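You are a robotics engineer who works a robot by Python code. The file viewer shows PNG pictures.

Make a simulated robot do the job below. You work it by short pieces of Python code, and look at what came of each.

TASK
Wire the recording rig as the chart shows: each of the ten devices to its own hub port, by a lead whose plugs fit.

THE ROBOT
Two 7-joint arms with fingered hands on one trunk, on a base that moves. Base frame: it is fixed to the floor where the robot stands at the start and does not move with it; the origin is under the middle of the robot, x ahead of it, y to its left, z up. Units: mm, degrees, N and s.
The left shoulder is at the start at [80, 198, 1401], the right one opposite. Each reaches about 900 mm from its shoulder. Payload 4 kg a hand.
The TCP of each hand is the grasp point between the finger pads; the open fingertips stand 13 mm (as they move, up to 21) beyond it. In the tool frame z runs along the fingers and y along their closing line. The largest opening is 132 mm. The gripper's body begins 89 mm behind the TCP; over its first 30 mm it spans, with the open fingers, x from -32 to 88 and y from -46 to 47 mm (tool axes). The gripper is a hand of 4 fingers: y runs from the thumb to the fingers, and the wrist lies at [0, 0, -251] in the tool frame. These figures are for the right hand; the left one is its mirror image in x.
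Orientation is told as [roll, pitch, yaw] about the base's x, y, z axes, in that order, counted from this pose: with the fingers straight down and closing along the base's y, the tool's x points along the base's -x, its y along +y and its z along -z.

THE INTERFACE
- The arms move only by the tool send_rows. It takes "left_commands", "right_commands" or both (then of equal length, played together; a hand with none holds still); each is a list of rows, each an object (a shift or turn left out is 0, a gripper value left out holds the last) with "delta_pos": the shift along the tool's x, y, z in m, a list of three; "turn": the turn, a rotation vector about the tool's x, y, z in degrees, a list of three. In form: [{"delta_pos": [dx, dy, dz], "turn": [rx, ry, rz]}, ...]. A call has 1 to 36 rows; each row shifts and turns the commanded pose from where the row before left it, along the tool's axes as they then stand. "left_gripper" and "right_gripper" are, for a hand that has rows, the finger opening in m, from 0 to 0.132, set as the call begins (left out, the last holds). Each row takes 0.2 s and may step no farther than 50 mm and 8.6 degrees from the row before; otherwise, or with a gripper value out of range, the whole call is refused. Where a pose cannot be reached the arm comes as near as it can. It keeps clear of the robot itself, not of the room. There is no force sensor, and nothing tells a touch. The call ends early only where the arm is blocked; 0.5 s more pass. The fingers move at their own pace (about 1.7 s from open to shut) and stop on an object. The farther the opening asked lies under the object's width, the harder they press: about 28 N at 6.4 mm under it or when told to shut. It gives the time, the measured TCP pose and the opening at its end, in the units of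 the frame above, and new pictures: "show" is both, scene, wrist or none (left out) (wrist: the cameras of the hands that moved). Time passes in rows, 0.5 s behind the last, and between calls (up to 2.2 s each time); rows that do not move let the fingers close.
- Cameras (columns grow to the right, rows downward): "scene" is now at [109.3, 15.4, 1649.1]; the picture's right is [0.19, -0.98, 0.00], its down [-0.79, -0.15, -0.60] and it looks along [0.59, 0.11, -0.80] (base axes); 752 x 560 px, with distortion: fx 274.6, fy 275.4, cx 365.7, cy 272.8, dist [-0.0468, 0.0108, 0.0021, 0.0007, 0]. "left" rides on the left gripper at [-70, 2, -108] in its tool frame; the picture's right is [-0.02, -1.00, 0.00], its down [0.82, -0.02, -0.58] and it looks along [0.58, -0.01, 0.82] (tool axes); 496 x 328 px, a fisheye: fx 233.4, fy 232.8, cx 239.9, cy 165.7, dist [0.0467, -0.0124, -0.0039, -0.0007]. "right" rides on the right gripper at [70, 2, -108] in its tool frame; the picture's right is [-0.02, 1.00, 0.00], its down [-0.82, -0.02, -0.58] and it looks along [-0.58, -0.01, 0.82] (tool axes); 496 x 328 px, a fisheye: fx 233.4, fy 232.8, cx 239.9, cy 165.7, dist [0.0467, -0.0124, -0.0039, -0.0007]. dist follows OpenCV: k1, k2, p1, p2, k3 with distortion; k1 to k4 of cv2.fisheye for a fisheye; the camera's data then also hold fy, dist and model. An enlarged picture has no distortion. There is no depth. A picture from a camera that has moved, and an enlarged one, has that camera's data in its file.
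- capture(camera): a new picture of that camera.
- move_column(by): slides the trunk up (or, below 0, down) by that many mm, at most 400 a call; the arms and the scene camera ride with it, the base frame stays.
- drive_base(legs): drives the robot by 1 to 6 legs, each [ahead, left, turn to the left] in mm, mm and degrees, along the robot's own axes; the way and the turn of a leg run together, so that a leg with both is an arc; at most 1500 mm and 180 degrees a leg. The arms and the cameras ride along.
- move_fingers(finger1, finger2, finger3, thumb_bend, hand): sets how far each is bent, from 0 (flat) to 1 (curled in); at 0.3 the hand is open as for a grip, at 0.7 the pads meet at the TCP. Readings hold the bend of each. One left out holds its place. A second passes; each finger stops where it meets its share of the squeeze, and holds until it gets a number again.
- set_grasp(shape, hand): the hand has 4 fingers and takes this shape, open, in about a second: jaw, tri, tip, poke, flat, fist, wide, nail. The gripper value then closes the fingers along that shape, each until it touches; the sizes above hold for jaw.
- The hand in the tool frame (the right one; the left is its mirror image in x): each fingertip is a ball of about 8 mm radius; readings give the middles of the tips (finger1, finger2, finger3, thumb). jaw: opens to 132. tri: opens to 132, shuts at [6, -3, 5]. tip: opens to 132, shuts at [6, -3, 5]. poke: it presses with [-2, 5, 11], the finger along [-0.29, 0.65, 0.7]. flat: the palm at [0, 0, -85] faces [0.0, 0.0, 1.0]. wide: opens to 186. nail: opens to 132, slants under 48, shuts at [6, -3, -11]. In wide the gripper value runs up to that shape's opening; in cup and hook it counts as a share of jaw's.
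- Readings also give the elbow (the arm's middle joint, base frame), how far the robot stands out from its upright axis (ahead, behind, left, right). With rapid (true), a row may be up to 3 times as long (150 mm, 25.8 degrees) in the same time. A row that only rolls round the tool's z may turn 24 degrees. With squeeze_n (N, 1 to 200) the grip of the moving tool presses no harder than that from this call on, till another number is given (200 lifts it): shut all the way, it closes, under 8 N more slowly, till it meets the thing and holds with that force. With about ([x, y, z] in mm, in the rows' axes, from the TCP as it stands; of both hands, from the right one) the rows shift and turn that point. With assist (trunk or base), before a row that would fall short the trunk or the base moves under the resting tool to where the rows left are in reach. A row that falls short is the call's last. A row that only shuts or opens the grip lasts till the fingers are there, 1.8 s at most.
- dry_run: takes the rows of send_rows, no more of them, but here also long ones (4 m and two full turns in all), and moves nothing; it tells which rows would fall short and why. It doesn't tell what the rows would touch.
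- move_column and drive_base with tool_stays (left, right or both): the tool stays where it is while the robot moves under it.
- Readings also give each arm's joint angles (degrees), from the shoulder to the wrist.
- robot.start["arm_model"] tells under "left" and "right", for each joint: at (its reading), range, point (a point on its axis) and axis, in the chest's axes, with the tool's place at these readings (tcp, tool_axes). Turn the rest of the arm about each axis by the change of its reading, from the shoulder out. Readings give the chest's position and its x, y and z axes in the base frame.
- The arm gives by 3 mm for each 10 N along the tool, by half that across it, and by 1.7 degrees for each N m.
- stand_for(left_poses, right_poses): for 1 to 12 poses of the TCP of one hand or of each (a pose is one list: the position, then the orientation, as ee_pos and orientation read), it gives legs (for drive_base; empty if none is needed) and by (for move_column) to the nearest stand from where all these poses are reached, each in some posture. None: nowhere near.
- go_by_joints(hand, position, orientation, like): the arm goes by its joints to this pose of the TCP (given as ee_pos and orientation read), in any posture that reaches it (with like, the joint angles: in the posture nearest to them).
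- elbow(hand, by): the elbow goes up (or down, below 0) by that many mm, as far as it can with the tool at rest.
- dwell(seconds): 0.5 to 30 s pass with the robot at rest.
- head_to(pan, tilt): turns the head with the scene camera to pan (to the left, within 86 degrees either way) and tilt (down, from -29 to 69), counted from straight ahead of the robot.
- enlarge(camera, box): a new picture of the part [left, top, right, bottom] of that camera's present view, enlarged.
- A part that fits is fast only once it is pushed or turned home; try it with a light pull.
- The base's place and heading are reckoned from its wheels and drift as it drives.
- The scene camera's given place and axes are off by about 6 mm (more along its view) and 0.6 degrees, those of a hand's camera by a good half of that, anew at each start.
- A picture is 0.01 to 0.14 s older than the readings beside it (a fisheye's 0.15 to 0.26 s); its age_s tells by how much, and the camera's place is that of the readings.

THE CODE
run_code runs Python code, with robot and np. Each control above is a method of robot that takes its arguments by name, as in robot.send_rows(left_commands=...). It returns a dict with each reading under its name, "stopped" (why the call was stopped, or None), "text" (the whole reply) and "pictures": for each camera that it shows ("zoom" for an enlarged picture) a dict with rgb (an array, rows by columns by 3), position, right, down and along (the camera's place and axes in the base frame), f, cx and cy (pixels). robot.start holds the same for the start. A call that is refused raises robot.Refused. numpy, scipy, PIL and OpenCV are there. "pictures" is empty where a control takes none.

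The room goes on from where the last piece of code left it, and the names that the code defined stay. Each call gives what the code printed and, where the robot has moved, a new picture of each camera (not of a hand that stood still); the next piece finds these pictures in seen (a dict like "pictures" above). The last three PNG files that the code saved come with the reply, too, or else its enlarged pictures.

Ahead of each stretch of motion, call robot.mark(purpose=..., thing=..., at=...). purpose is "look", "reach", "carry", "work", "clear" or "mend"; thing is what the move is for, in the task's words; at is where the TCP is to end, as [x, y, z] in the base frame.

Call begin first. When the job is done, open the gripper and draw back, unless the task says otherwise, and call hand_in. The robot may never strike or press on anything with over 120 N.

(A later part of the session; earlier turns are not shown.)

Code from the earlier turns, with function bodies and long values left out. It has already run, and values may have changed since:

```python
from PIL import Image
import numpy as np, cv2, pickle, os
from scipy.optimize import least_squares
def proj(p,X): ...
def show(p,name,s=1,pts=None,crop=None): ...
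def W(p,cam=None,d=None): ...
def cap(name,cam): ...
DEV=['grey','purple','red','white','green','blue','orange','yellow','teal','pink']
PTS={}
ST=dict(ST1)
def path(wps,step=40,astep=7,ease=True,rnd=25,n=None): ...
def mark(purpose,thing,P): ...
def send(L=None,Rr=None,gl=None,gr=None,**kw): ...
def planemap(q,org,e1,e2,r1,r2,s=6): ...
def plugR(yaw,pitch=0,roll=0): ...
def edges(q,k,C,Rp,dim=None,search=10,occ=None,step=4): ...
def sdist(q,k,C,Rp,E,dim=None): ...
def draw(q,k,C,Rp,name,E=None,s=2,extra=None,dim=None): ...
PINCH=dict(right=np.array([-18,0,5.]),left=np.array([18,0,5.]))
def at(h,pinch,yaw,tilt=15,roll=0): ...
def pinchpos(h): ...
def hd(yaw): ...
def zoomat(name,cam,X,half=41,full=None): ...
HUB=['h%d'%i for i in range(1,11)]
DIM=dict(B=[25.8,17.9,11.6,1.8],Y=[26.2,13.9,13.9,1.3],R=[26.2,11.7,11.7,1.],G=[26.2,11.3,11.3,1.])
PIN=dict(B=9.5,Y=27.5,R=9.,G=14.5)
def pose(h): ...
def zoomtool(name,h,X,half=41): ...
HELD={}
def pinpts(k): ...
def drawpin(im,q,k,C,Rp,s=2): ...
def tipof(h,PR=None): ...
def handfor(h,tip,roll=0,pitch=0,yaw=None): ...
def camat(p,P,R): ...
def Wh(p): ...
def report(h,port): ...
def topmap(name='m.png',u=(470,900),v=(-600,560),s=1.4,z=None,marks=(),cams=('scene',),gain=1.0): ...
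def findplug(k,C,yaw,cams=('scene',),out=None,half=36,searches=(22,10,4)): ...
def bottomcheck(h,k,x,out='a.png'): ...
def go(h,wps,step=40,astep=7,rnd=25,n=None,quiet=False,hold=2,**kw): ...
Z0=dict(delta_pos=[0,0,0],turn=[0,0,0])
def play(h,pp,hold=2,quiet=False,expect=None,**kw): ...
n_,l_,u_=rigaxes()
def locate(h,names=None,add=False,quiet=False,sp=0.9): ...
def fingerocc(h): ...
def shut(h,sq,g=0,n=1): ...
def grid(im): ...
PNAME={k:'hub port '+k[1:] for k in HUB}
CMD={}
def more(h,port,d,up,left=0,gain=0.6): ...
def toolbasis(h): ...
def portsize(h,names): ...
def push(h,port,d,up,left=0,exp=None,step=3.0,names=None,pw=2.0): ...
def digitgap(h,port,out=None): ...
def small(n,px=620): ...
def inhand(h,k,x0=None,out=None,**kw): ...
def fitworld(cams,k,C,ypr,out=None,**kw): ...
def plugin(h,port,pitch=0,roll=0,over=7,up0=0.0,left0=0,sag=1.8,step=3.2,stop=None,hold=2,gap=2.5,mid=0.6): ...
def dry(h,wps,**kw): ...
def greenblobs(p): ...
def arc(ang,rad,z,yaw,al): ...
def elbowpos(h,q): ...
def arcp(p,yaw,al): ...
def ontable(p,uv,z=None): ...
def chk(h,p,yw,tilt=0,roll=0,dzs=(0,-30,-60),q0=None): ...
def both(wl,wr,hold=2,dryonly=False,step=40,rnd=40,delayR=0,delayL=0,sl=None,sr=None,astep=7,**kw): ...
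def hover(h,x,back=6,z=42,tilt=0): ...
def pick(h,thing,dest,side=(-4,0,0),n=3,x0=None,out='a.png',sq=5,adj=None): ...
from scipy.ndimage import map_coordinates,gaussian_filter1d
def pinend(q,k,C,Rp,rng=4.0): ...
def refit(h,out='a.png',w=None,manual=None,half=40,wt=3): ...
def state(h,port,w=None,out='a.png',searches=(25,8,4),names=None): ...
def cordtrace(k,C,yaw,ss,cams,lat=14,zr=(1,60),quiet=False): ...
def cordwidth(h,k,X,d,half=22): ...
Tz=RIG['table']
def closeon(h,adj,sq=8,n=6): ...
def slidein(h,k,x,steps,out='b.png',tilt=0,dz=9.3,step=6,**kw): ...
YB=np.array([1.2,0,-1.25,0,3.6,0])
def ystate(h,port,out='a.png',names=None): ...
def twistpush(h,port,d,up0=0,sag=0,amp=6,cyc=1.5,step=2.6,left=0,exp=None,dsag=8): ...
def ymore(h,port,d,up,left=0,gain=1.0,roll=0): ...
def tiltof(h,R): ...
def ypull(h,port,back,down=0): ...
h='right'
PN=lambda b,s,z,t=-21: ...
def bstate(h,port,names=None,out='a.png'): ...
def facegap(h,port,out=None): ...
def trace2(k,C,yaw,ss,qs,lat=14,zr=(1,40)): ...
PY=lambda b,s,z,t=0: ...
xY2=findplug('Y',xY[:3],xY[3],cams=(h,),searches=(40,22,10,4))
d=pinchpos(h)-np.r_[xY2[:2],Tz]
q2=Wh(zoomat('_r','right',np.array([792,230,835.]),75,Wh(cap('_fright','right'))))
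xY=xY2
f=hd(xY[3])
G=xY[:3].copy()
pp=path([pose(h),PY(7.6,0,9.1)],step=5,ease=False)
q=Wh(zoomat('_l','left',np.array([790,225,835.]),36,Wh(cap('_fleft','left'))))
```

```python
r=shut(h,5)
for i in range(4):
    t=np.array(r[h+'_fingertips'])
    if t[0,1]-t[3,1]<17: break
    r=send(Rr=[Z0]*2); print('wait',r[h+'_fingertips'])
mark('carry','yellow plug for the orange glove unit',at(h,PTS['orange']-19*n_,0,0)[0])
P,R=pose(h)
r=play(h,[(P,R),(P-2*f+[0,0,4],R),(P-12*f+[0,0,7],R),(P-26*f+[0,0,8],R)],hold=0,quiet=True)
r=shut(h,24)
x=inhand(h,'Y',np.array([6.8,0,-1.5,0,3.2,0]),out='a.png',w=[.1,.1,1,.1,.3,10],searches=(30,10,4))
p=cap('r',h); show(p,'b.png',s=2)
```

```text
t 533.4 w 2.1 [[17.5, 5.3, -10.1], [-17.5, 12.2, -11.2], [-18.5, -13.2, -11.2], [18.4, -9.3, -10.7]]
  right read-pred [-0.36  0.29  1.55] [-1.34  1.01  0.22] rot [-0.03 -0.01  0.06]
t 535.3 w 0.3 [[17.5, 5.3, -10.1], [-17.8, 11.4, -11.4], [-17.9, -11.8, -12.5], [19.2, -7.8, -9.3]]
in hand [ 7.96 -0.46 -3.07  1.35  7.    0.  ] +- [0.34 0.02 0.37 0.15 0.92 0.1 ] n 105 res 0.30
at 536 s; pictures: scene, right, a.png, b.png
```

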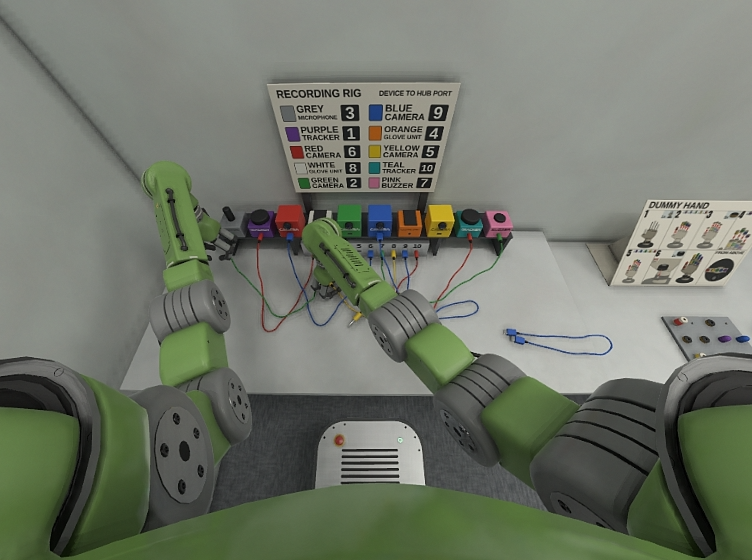

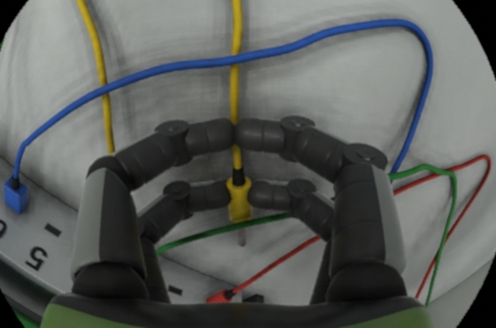

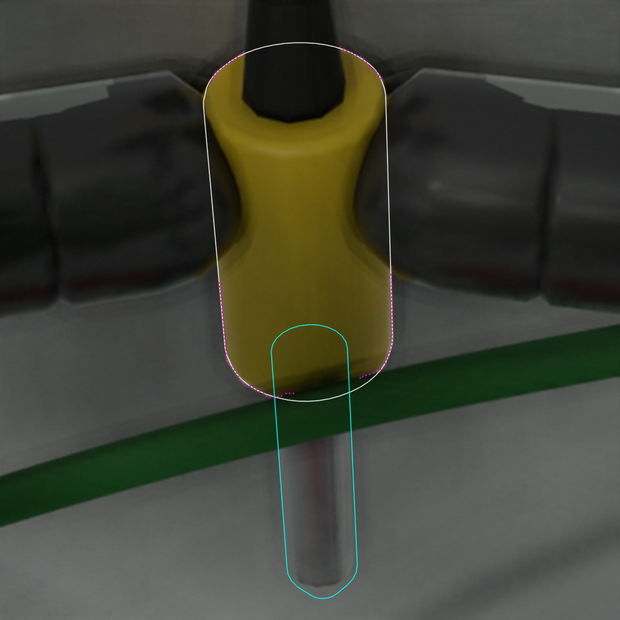

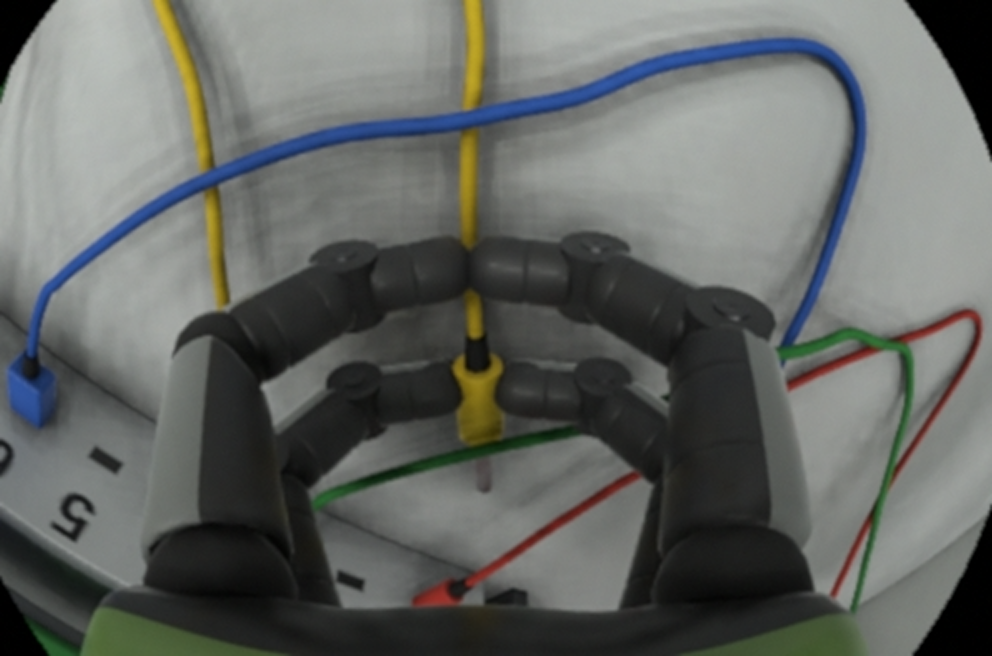

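```python
port='orange'; HELD[h]=('Y',np.array([6.8,-0.46,-1.8,1.35,2.0,0]))
print(pinchpos(h))
w=[at(h,[757,188,837.5],30,0),at(h,[751,163,840],16,0),at(h,[750,128,872],11,0)]
r=go(h,w,step=16,astep=6,rnd=12,hold=1)
p=cap('r',h); show(p,'b.png',s=2)
```

```text
[768.93 207.94 837.97]
  right read-pred [-1.59 -2.35 -0.4 ] [-2.25 -1.    0.72] rot [ 0.23 -0.19  0.29]
t 538.1 stopped None
right pinch [748.88 127.11 872.16] tilt 0.3 q [-28.3, 7.7, 52.0, 37.0, 40.2, -118.6, -33.0] tips [[-17.8, 11.4, -11.4], [-17.9, -11.8, -12.5]] bend [0.76, 0.74, 0.73, 0.61]
at 538 s; pictures: scene, right, b.png
```

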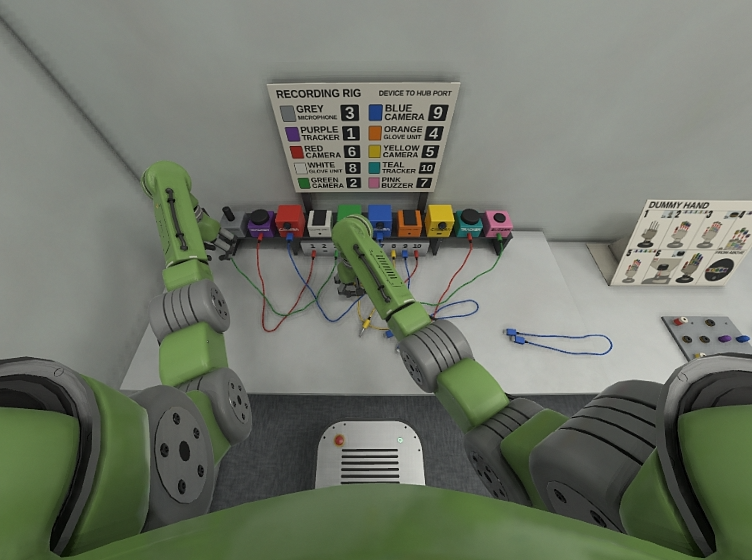

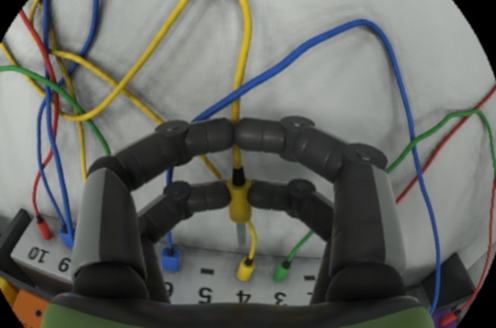

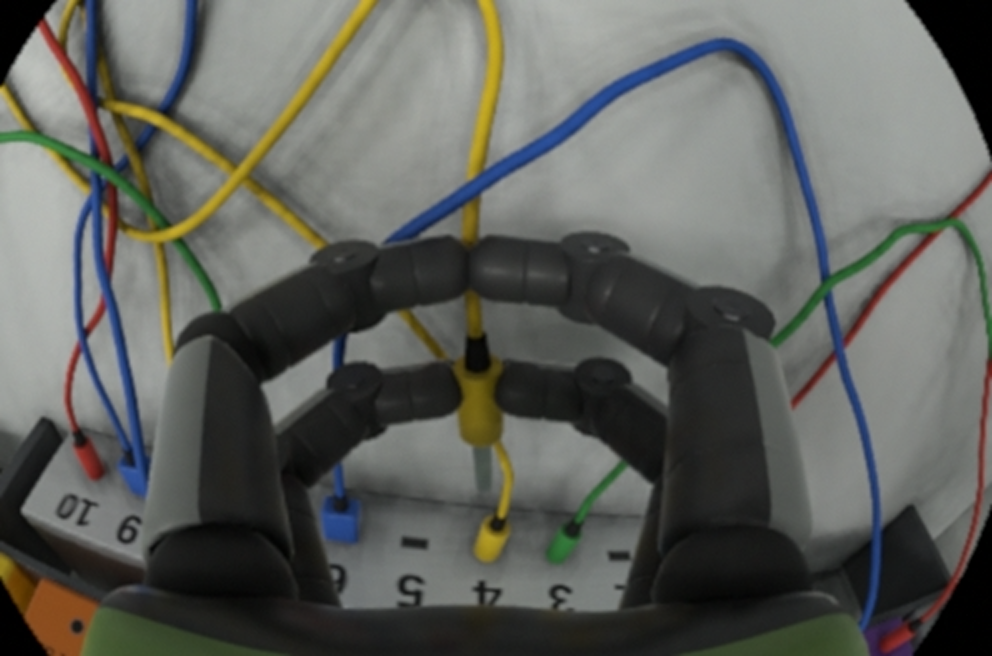

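```python
x=inhand(h,'Y',HELD[h][1]+YB,out='a.png',w=[.1,.1,1,.1,.3,10],searches=(30,10,4)); HELD[h]=('Y',x-YB); print(HELD[h])
T1=handfor(h,PTS[port]-24*n_-2*l_+1*u_,0,0.3); print(tiltof(h,T1[1]))
w=[at(h,[750,85,935],8,0),at(h,[758,30,958],4,0),at(h,[785,-25,950],1,0),T1]
r=go(h,w,step=26,astep=6,rnd=25)
e=ystate(h,port)
topmap('m.png',u=(470,900),v=(-420,400),s=1.6)
```

```text
in hand [ 8.49 -0.42 -3.42  1.25  8.33 -0.  ] +- [0.31 0.02 0.34 0.15 0.91 0.1 ] n 115 res 0.29
('Y', array([ 7.29, -0.42, -2.17,  1.25,  4.73, -0.  ]))
(np.float64(-4.433413838961766), np.float64(-1.959126498530387), np.float64(-0.09601003919734492))
  right read-pred [ 1.25 -0.46  1.35] [-0.71 -0.43  0.9 ] rot [-0.36  0.28 -0.02]
t 541.1 stopped None
right pinch [811.24 -42.11 942.49] tilt 4.7 q [-7.9, 15.4, 58.8, 26.8, 49.9, -133.7, -30.5] tips [[-17.8, 11.4, -11.4], [-17.9, -11.8, -12.5]] bend [0.76, 0.74, 0.73, 0.61]
in hand [ 8.48 -0.42 -3.46  1.21  7.95 -0.  ] +- [0.31 0.02 0.34 0.15 0.87 0.1 ] n 121 res 0.31
locate ['h2', 'white', 'green', 'orange'] corr [-0.16  0.15  0.08  0.05 -0.03 -0.04] +- [0.25 0.13 0.22] max res 0.3
tip-port (in,left,up) [-23.94  -2.26   1.35] yaw -0.1 pitch -0.3 roll -0.3
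in hand [ 7.28 -0.42 -2.21  1.21  4.35 -0.  ] pinch [811.08 -41.98 942.58] tips [[17.5, 5.3, -10.1], [-17.8, 11.4, -11.4], [-17.9, -11.8, -12.5], [19.2, -7.8, -9.3]]
at 541 s; pictures: scene, right, a.png, m.png
```

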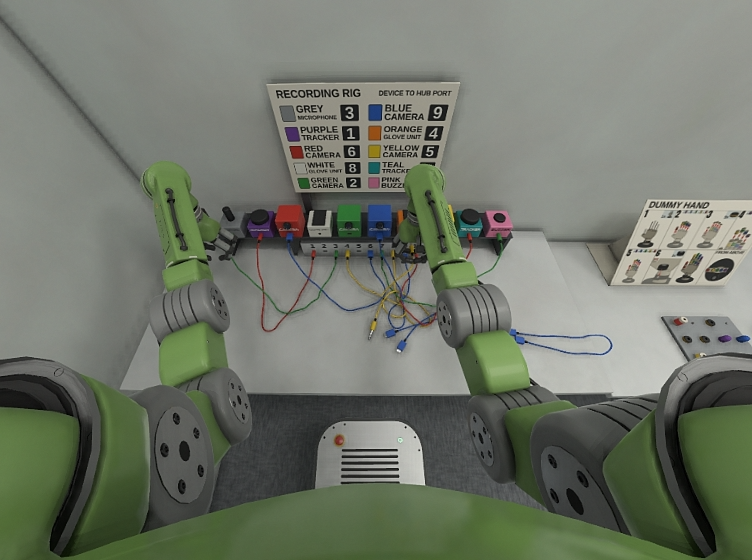

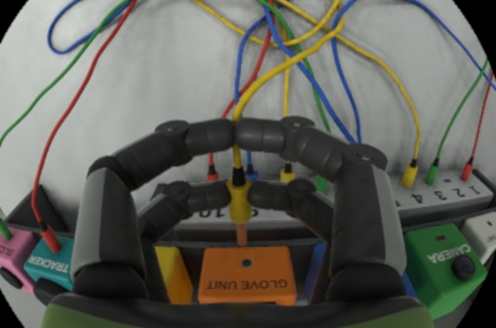

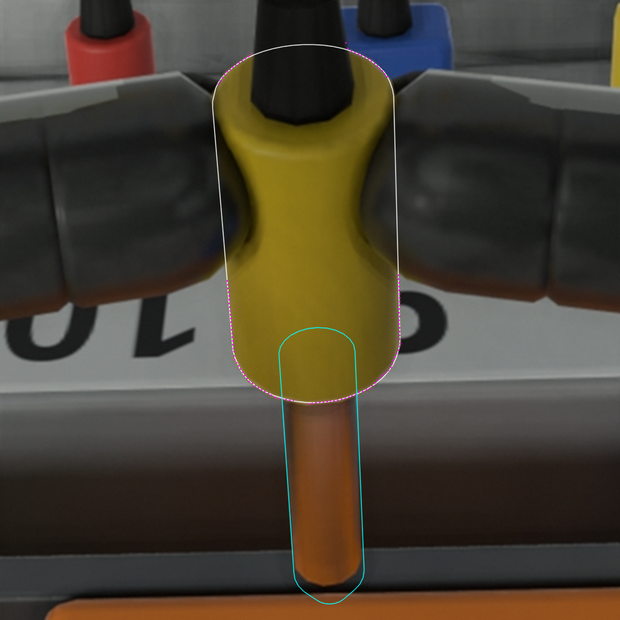

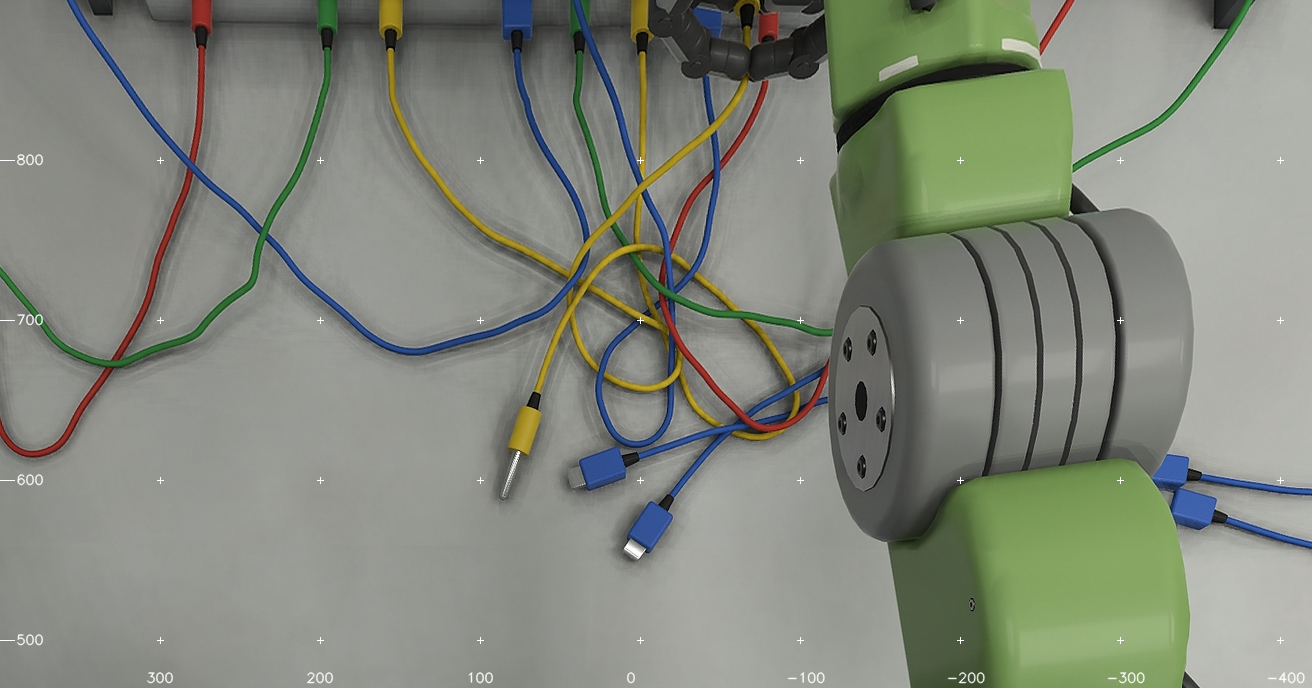

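```python
xa=findplug('Y',np.array([632,73,0.]),168,out='a.png',half=16); print(xa)
q=W(zoomat('_s','scene',xa[:3]+15*hd(xa[3]),30))
im=planemap(q,xa[:3],hd(xa[3]),hd(xa[3]+90),(-30,55),(-14,14),12)
im=np.ascontiguousarray(im)
print(im.shape)
for a in range(-30,55,5): cv2.line(im,(int((a+30)*12),0),(int((a+30)*12),14),(255,0,255),1); cv2.putText(im,str(a),(int((a+30)*12)-8,28),0,0.4,(255,0,255),1)
Image.fromarray(im).save('b.png')
```

```text
plug [629.32  72.48 827.26 161.96  -0.    -0.  ] n [55] res 0.42
[629.32  72.48 827.26 161.96  -0.    -0.  ]
(336, 1020, 3)
at 541 s; pictures: a.png, b.png
```

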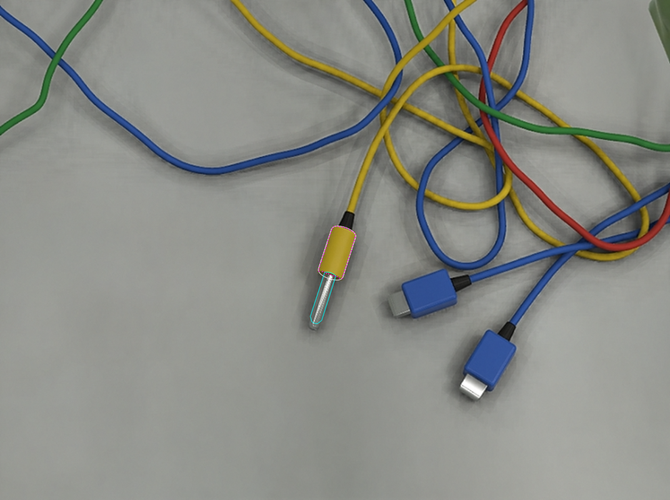

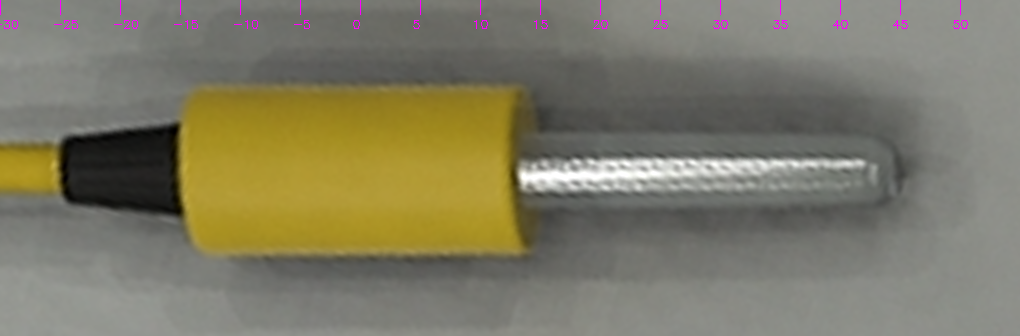

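```python
DIM['Y']=[27.0,13.9,13.9,1.3]; PIN['Y']=29.5; YB=np.zeros(6)
def yfit(h,out='a.png',tip=True,tipy=None,w=(.1,.1,1,.1,.3,10),pitch=None):
    k,x0=HELD[h]; x0=np.array(x0,float); B=toolbasis(h); occ=fingerocc(h); x=x0.copy(); w=np.array(w,float)
    if pitch is not None: x0[4]=pitch; w[4]=20
    q=zoomtool(h[0]+'_y',h,PINCH[h]+B@(x0[:3]+[10,0,0]),40); f=lambda x:(PINCH[h]+B@x[:3],B@plugR(*x[3:]))
    def tipend(x):
        C,Rp=f(x); uv=proj(q,C+pinpts(k)@Rp.T); a=proj(q,np.array([C+20*Rp[:,0],C+43*Rp[:,0]])); d=(a[1]-a[0])/np.linalg.norm(a[1]-a[0]); return a[1],d,((uv-a[1])@d).max()
    T=None
    for se in (25,8,4):
        E=edges(q,k,*f(x),search=se,occ=occ,step=3)
        if tip and se==8:
            a,d,e=tipend(x); t=np.arange(-26,22,.25)+e; nrm=np.array([-d[1],d[0]]); im=cv2.GaussianBlur(q['rgb'].astype(np.float32),(0,0),1.0)
            pr=np.mean([np.stack([map_coordinates(im[...,c],[(a+t[:,None]*d+o*nrm)[:,1],(a+t[:,None]*d+o*nrm)[:,0]],order=1) for c in range(3)],1) for o in(-4,-2,0,2,4)],0)
            g=np.linalg.norm(np.gradient(pr,axis=0),axis=1); pk=[i for i in range(2,len(g)-2) if g[i]==g[max(0,i-8):i+9].max() and g[i]>0.3*g.max()]
            print('tip edges (px from model end, strength)',[(round(t[i]-e,1),round(float(g[i]*4),1)) for i in pk])
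            i=pk[0] if tipy is None else min(pk,key=lambda i:abs(t[i]-e-tipy)); T=a+t[i]*d
        def res(x):
            r=[sdist(q,k,*f(x),E),(x-x0)*w]
            if T is not None: a,d,e=tipend(x); r.append(np.full(12,((T-a)@d-e+2.0)*0.6))
            return np.concatenate(r)
        s=least_squares(res,x,loss='soft_l1'); x=s.x
    sd=np.sqrt(np.diag(np.linalg.pinv(s.jac.T@s.jac))); print('in hand',x,'+-',sd,'n',len(E),'res %.2f'%np.median(abs(s.fun[:len(E)]))); HELD[h]=(k,x)
    if out:
        im=draw(q,k,*f(x),None,E); drawpin(im,q,k,*f(x))
        if T is not None: cv2.drawMarker(im,tuple(int(v) for v in (T+.5)*2),(255,0,0),cv2.MARKER_CROSS,14,1)
        Image.fromarray(im).save(out); small(out)
    return x
HELD[h]=('Y',np.array([7.3,-0.42,-2.2,1.2,2.0,0]))
yfit(h,out='b.png',tip=False)
HELD[h]=('Y',np.array([7.3,-0.42,-2.2,1.2,2.0,0]))
yfit(h); e=report(h,port)
```

```text
in hand [ 7.9  -0.39 -2.7   0.97  2.65 -0.  ] +- [0.3  0.02 0.33 0.12 0.65 0.1 ] n 119 res 0.33
tip edges (px from model end, strength) [(np.float64(-5.5), 33.5), (np.float64(0.0), 45.0)]
in hand [ 7.63 -0.38 -2.39  0.94  2.   -0.  ] +- [0.12 0.02 0.13 0.12 0.13 0.1 ] n 119 res 0.35
tip-port (in,left,up) [-21.26  -2.45  -0.64] yaw -0.4 pitch -2.7 roll -0.3
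at 541 s; pictures: b.png, a.png
```

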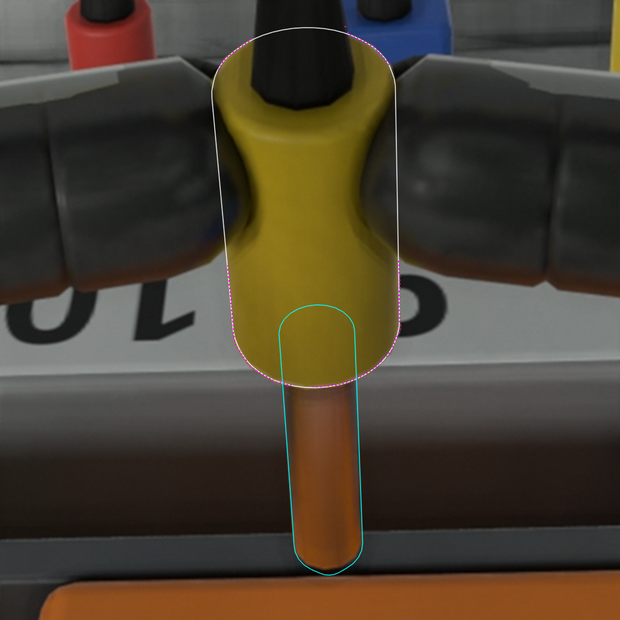

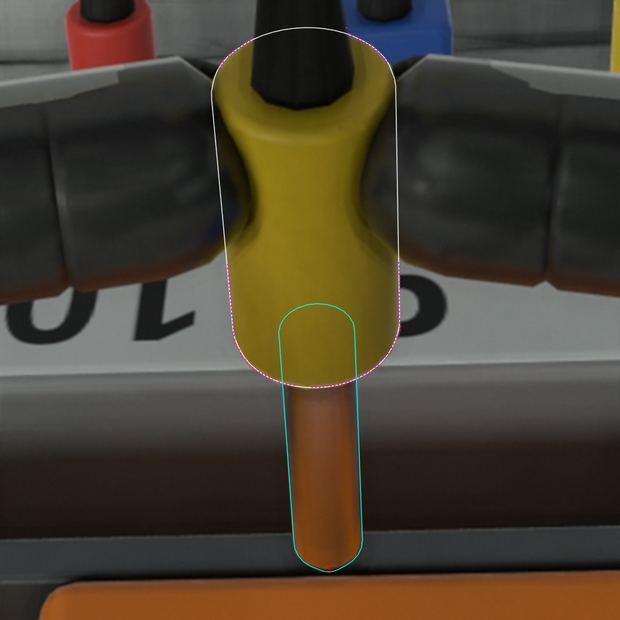

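```python
def ystate(h,port,out='a.png',names=None,tip=False,pitch=None):
    x=yfit(h,out=out,tip=tip,pitch=pitch)
    d=(tipof(h)[0]-PTS[port])@n_
    locate(h,[n for n in (names or HUB+DEV) if not(n==port and d>-4.5)]); e=report(h,port); print('pinch',pinchpos(h),'tips',ST[h+'_fingertips']); return e
r=go(h,[handfor(h,PTS[port]-7*n_+0.3*u_,0,0.4)],step=7,astep=2)
e=ystate(h,port,pitch=2.0)
p=zoomat('_z',h,PTS[port],40,Wh(cap('_f'+h,h))); show(p,'b.png',s=1.3)
```

```text
right read-pred [ 1.12 -0.15  0.08] [ 0.28  0.06 -1.6 ] rot [-0.    0.03 -0.01]
t 542.5 stopped None
right pinch [825.47 -40.09 940.47] tilt 1.6 q [-8.0, 16.2, 55.9, 29.5, 46.8, -129.4, -33.9] tips [[-17.8, 11.4, -11.4], [-17.9, -11.8, -12.5]] bend [0.76, 0.74, 0.73, 0.61]
in hand [ 7.43 -0.37 -2.13  0.88  2.01 -0.01] +- [0.1  0.02 0.1  0.11 0.05 0.1 ] n 107 res 0.29
locate ['h2', 'green', 'orange'] corr [ 0.1  -0.16 -0.26 -0.03 -0.01  0.03] +- [0.24 0.12 0.21] max res 0.6
tip-port (in,left,up) [-6.78 -0.19 -0.05] yaw -0.0 pitch 0.4 roll -0.0
pinch [825.56 -40.24 940.21] tips [[17.5, 5.3, -10.1], [-17.8, 11.4, -11.4], [-17.9, -11.8, -12.5], [19.2, -7.8, -9.3]]
at 543 s; pictures: scene, right, a.png, b.png
```

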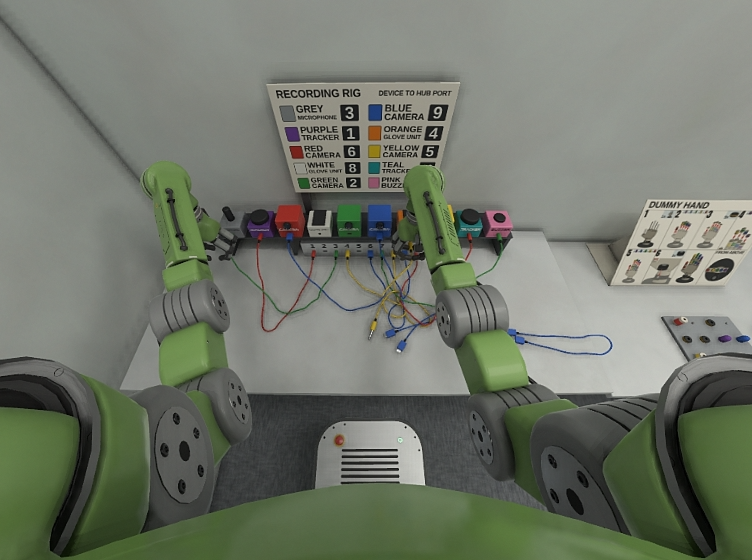

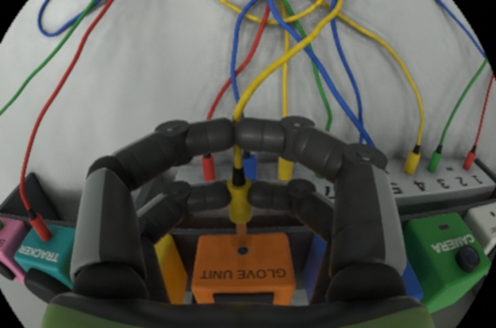

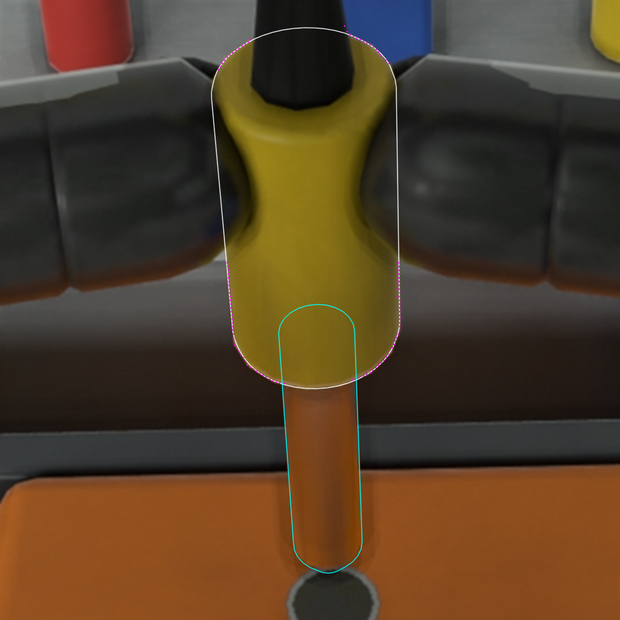

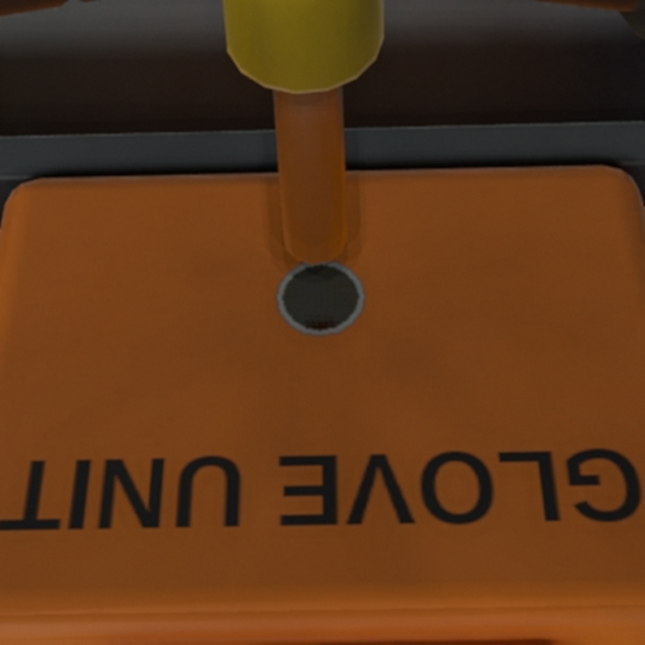

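```python
r=plugin(h,port,pitch=0.4,over=7.5,sag=2.0,up0=0.2,left0=0.1,stop=13,mid=0.4,step=3.6)
e=ystate(h,port); print('cmd-actual',CMD[h][0]-pose(h)[0])
```

```text
right read-pred [ 0.49 -1.52  0.06] [-1.1   0.76 -1.84] rot [-0.09  0.04  0.04]
t 544.5 stopped None
right pinch [845.21 -40.38 940.33] tilt 1.6 q [-7.7, 22.7, 50.3, 27.0, 45.1, -126.7, -35.9] tips [[-17.8, 11.4, -11.4], [-17.9, -11.8, -12.5]] bend [0.76, 0.74, 0.73, 0.61]
chest [0.0024, 0.0014, 1.0]
in hand [ 7.54 -0.37 -2.19  0.98  3.3  -0.01] +- [0.32 0.02 0.33 0.12 1.02 0.1 ] n 72 res 0.18
locate ['h2', 'green'] corr [-0.76  0.49 -0.17  0.01  0.    0.02] +- [0.5  0.57 0.36] max res 0.2
tip-port (in,left,up) [12.2   0.57  0.79] yaw 0.2 pitch 1.7 roll -0.1
pinch [844.46 -39.88 940.16] tips [[17.5, 5.3, -10.1], [-17.8, 11.4, -11.4], [-17.9, -11.8, -12.5], [19.2, -7.8, -9.3]]
cmd-actual [ 0.89 -0.32  0.56]
at 544 s; pictures: scene, right, a.png
```

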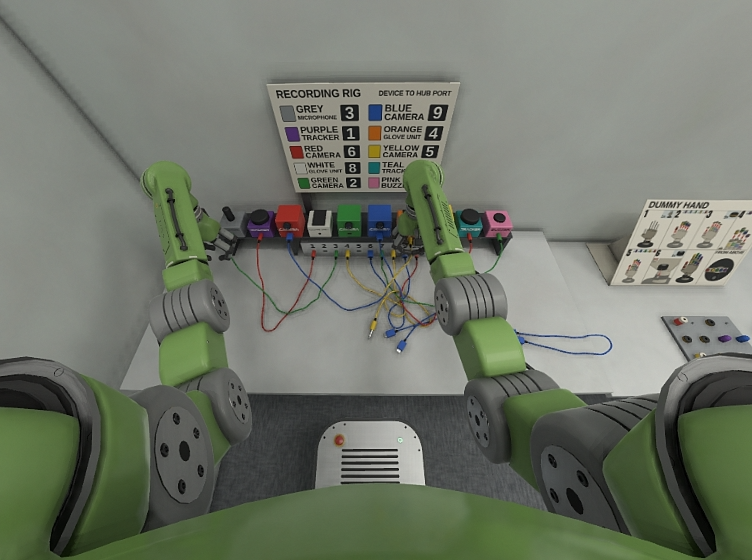

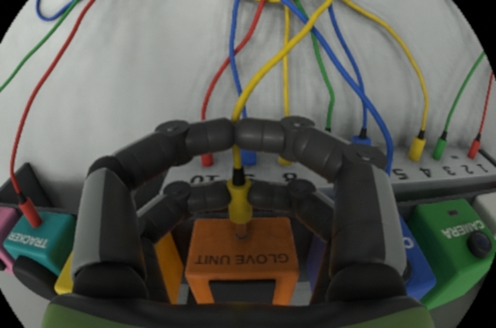

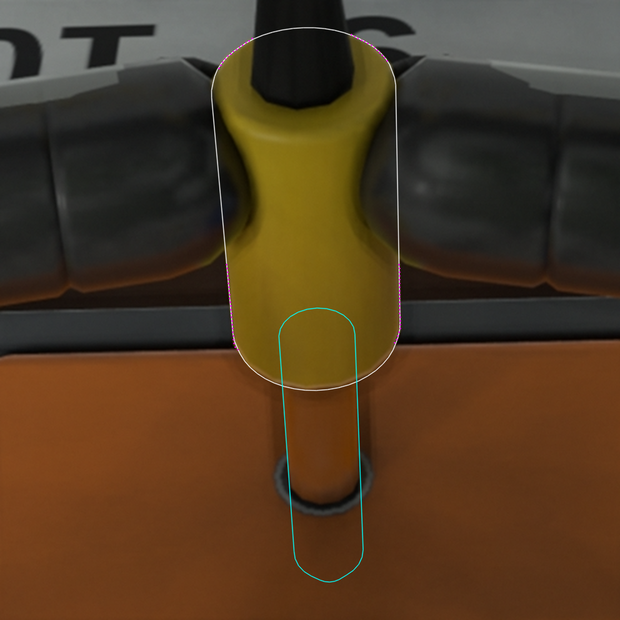

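```python
def ypush(h,port,d,up,left=0,exp=None,step=3.6,pw=1.5,pitch=2.0):
    P,R=pose(h); n=int(np.ceil(d/step)); t=np.linspace(0,1,n+1); v=d*n_+up*u_+left*l_
    pp=[(P+a*d*n_+a**pw*up*u_+a*left*l_,R) for a in t]; mark('work','lead plug into '+PNAME[port],pp[-1][0])
    r=play(h,pp,hold=2,expect=(P+(d if exp is None else exp)*n_,R),quiet=True); CMD[h]=(CMD[h][0]+v,CMD[h][1]); print('chest',ST['chest axes'][2])
    e=ystate(h,port,pitch=pitch); print('cmd-actual',CMD[h][0]-pose(h)[0]); return e
HELD[h][1][4]=2.0
e=ypush(h,port,15.5,0.5,exp=14)
```

```text
right read-pred [ 0.19 -1.82 -0.18] [-2.76 -1.33  0.62] rot [0.04 0.14 0.1 ]
chest [0.0018, 0.0016, 1.0]
in hand [ 6.72 -0.14 -2.19  1.41  2.   -0.01] +- [0.1  0.02 0.1  0.11 0.05 0.1 ] n 81 res 0.26
locate ['h2', 'green'] corr [-1.24  0.5  -0.05 -0.01  0.    0.03] +- [0.5  0.6  0.37] max res 0.1
tip-port (in,left,up) [23.62  1.08 -0.28] yaw 0.7 pitch 0.2 roll -0.0
pinch [856.69 -40.2  940.16] tips [[17.5, 5.3, -10.1], [-17.8, 11.4, -11.4], [-17.9, -11.8, -12.5], [19.2, -7.8, -9.3]]
cmd-actual [ 4.19 -0.15  1.01]
at 546 s; pictures: scene, right, a.png
```

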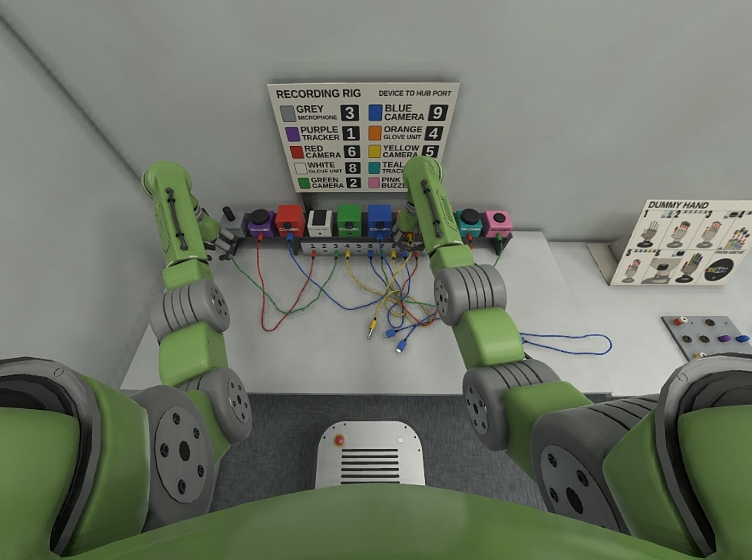

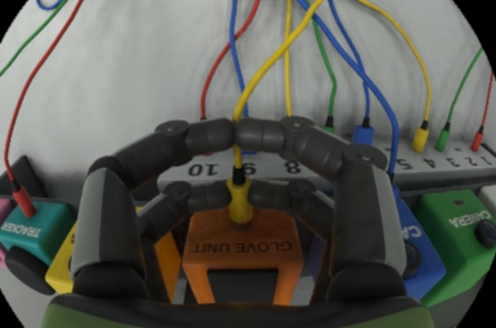

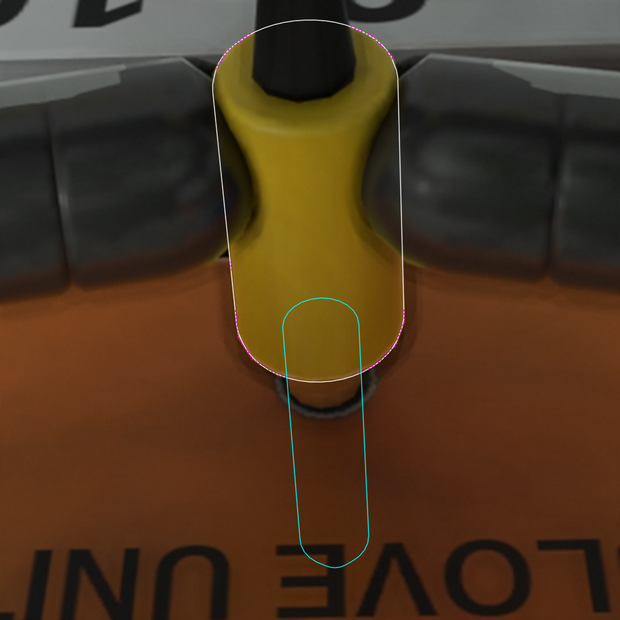

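```python
r=twistpush(h,port,10.0,up0=0.3,sag=1.0,amp=4.5,cyc=1.0,step=2.0,left=0.6,exp=7)
e=ystate(h,port,pitch=2.0); print('cmd-actual',CMD[h][0]-pose(h)[0])
p=zoomat('_z',h,PTS[port],40,Wh(cap('_f'+h,h))); show(p,'b.png',s=1.3)
```

```text
right read-pred [ 2.6  -0.68  0.47] [-0.01  0.08 -0.94] rot [-0.1   0.05 -0.09]
chest [0.0001, 0.001, 1.0]
in hand [ 6.46 -0.26 -2.59  0.88  2.   -0.01] +- [0.1  0.02 0.1  0.1  0.05 0.1 ] n 96 res 0.25
locate ['h2', 'green'] corr [ 0.1   0.22  0.29  0.01 -0.   -0.  ] +- [0.44 0.59 0.37] max res 0.1
tip-port (in,left,up) [31.01  0.56 -0.23] yaw 0.1 pitch 0.2 roll -0.1
pinch [864.36 -40.22 940.64] tips [[17.5, 5.3, -10.1], [-17.8, 11.4, -11.4], [-17.2, -11.9, -11.5], [19.2, -7.8, -9.3]]
cmd-actual [6.53 0.32 1.82]
at 547 s; pictures: scene, right, a.png, b.png
```

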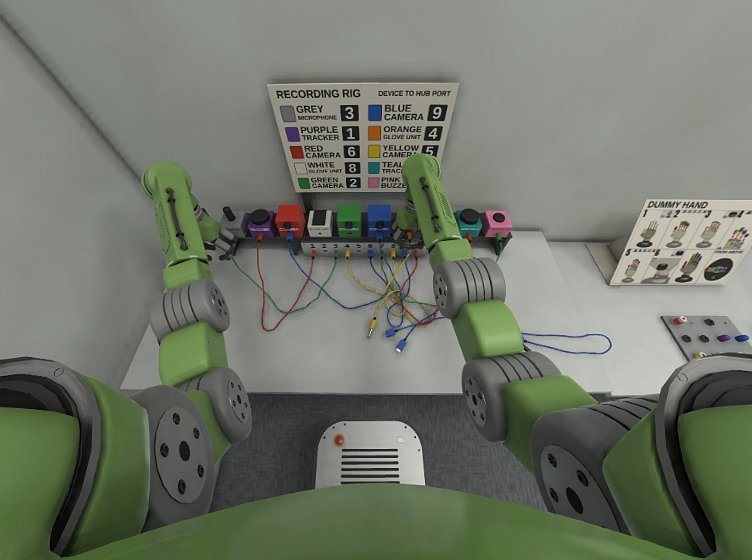

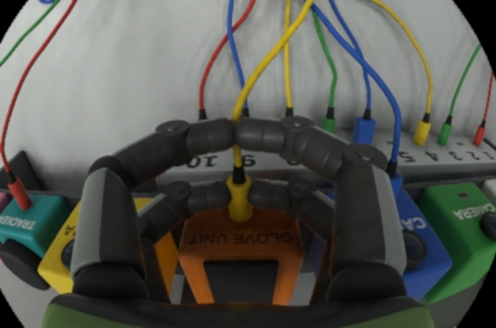

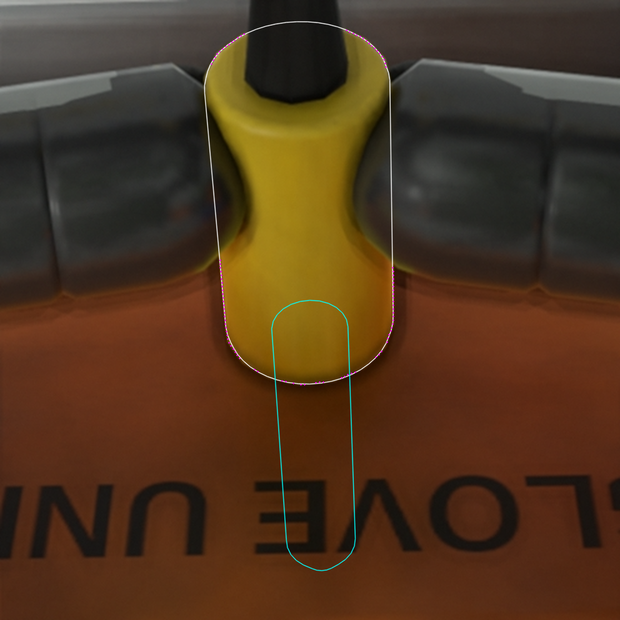

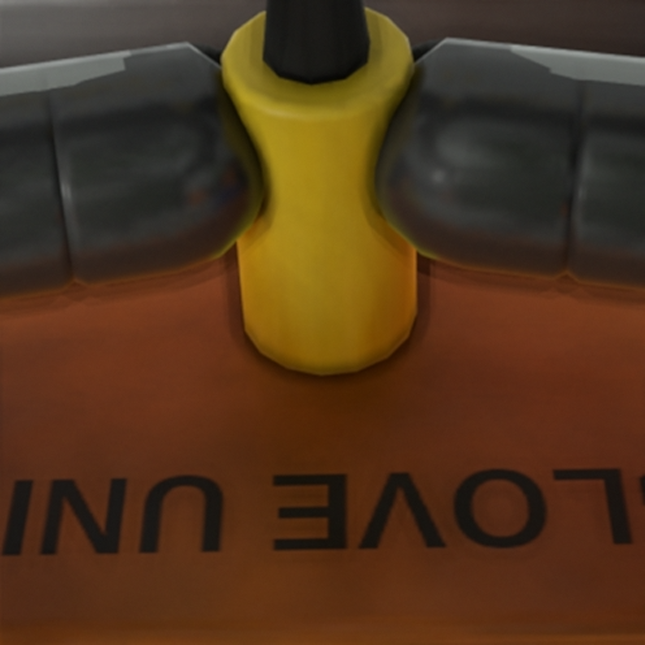

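```python
def ygap(h,port):
    P,R=pose(h); q=camat(zoomat('_dg',h,PTS[port]+10*u_,34,camat(cap('_f'+h,h),P,R)),P,R)
    im=planemap(q,PTS[port],-l_,u_,(-4,4),(-2,30),20).astype(float); b=(im[:,60:100,1]-im[:,60:100,2]).mean(1); g=im.max(2).min(1)
    db=np.gradient(cv2.GaussianBlur(b.reshape(-1,1),(0,0),2).ravel()); i=40+int(np.argmin(db[40:260])); bg=np.median(g[i+60:i+120]); j=i+100+int(np.argmax(g[i+100:]<0.6*bg))
    print('edge %.2f print %.2f gap %.2f'%(i/20-2,j/20-2,(j-i)/20)); return (j-i)/20
ygap(h,port)
P,R=pose(h); mark('work','plug in orange glove unit: light pull',P-2*n_); d=-9.5*n_-1.7*u_-0.3*l_
r=play(h,[(P,R),(P+d/2,R),(P+d,R)],hold=2,expect=(P-0.8*n_,R),quiet=True); CMD[h]=(CMD[h][0]+d,CMD[h][1])
e=ystate(h,port,pitch=2.0); print('cmd-actual',CMD[h][0]-pose(h)[0]); ygap(h,port)
```

```text
edge 7.15 print 16.70 gap 9.55
  right read-pred [ 1.23 -1.2  -0.42] [-0.47 -1.52 -0.83] rot [ 0.32 -0.51 -0.17]
in hand [ 7.3  -0.37 -2.8   1.04  2.   -0.01] +- [0.1  0.02 0.1  0.12 0.05 0.1 ] n 98 res 0.22
locate ['h2', 'green'] corr [-0.4   0.15  0.04 -0.04 -0.01  0.  ] +- [0.45 0.59 0.36] max res 0.4
tip-port (in,left,up) [30.74 -0.14 -0.09] yaw 0.1 pitch 0.7 roll 0.1
pinch [863.22 -40.75 940.57] tips [[17.5, 5.3, -10.1], [-17.8, 11.4, -11.4], [-17.2, -11.9, -11.5], [19.2, -7.8, -9.3]]
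cmd-actual [-1.93  0.57  0.36]
edge 6.80 print 16.40 gap 9.60
at 548 s; pictures: scene, a.png
```

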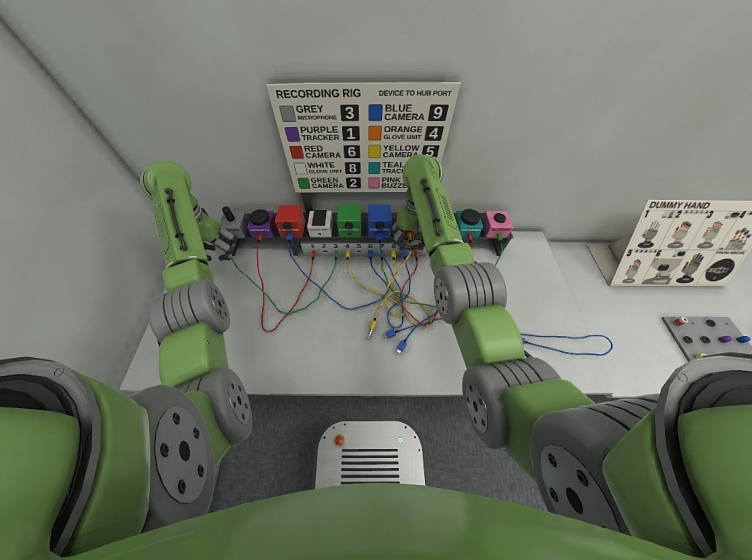

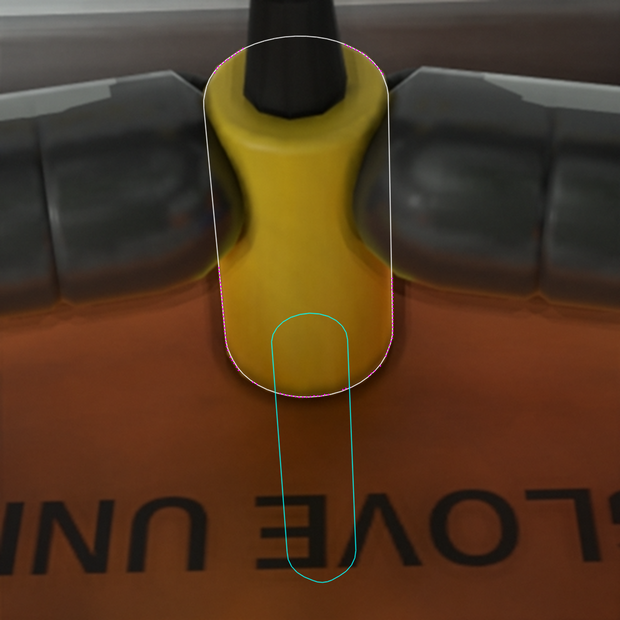

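```python
q=Wh(zoomat('_l','left',PTS['white']+10*u_,20,Wh(cap('_fleft','left'))))
im=planemap(q,PTS['white'],-l_,u_,(-30,30),(-8,30),14); im=np.ascontiguousarray(im)
g=im.astype(float).mean(2); prof=g[:,14*27:14*33].min(1); ys=np.arange(len(prof))/14-8
dark=prof<0.6*np.median(prof); print([round(ys[i],2) for i in range(1,len(prof)) if dark[i]!=dark[i-1]])
prof=np.percentile(g[:,14*10:14*50],8,axis=1); dark=prof<0.6*np.median(prof[:200]); print([round(ys[i],2) for i in range(1,len(prof)) if dark[i]!=dark[i-1]])
Image.fromarray(im[::-1]).save('b.png')
```

```text
[np.float64(-4.36), np.float64(3.29), np.float64(16.21), np.float64(22.64)]
[np.float64(-3.79), np.float64(2.71), np.float64(16.21), np.float64(22.57), np.float64(27.14)]
at 548 s; pictures: b.png
```

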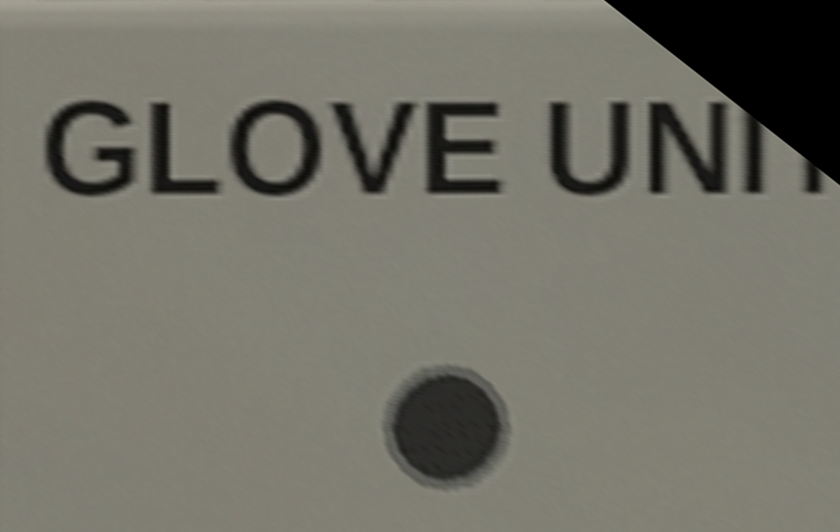

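```python
topmap('m.png',u=(520,800),v=(-140,150),s=3.6)
xa=findplug('Y',xa[:3],xa[3]); xx=findplug('B',np.array([570,-6,0.]),150,out='a.png'); xy=findplug('B',np.array([608,24,0.]),110)
x41=findplug('B',np.array([607,-328,0.]),88,out='b.png'); x42=findplug('B',np.array([582,-346,0.]),75)
for p,yw in[(xx[:3],xx[3]),(xy[:3],xy[3]),(xa[:3],xa[3]),(PTS['h2']-33*n_,0),(PTS['white']-20*n_,0),(PTS['green']-20*n_,0)]: chk('left',p+[0,0,3],yw,dzs=(0,))
print(ST['left_joint angles'])
for p,yw in[(x41[:3],x41[3]),(x42[:3],x42[3]),(PTS['h5']-33*n_,0),(PTS['yellow']-20*n_,0)]: chk('right',p+[0,0,3],yw,dzs=(0,))
```

```text
plug [630.97  73.93 827.26 161.77   0.    -0.  ] n [53] res 0.45
plug [569.49  -5.48 826.01 146.19  -0.    -0.  ] n [64] res 0.49
plug [606.01  23.51 826.01 109.31  -0.    -0.  ] n [62] res 0.20
numpy/_core/fromnumeric.py:3860: RuntimeWarning: Mean of empty slice.
  return _methods._mean(a, axis=axis, dtype=dtype,
numpy/_core/_methods.py:144: RuntimeWarning: invalid value encountered in scalar divide
  ret = ret.dtype.type(ret / rcount)
plug [ 607.   -328.    826.01   88.      0.      0.  ] n [0] res nan
plug [ 580.95 -341.79  826.01   74.39    0.      0.  ] n [23] res 0.24
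left [569.  -5. 829.] 146.19177016073388 (0, [-46, -18, 77, 28, 33, -106, 135], np.float64(0.0))
left [606.  24. 829.] 109.31294510630914 (0, [-41, -15, 71, 34, 35, -109, 95], np.float64(0.0))
left [631.  74. 830.] 161.7687690591526 (0, [-31, -19, 78, 28, 33, -106, 137], np.float64(0.0))
left [853. 230. 853.] 0 (0, [-5, 26, 34, 30, 35, -109, -49], np.float64(0.0))
left [866. 235. 941.] 0 (0, [-5, 27, 44, 28, 43, -124, -42], np.float64(0.0))
left [865. 143. 941.] 0 (0, [-14, 33, 40, 25, 41, -121, -34], np.float64(0.0))
[24.9, 23.6, 50.1, 32.7, 50.2, -135.1, -64.8]
right [ 607. -328.  829.] 88.0 (0, [37, -9, 37, 75, 47, -129, -168], np.float64(0.0))
right [ 581. -342.  829.] 74.38942552922104 (0, [41, -12, 38, 78, 47, -130, -159], np.float64(0.0))
right [852. 116. 853.] 0 (0, [-23, 47, 15, 19, 30, -98, -37], np.float64(0.0))
right [ 862. -133.  941.] 0 (0, [2, 25, 46, 29, 44, -125, -48], np.float64(0.0))
at 548 s; pictures: m.png, a.png, b.png
```

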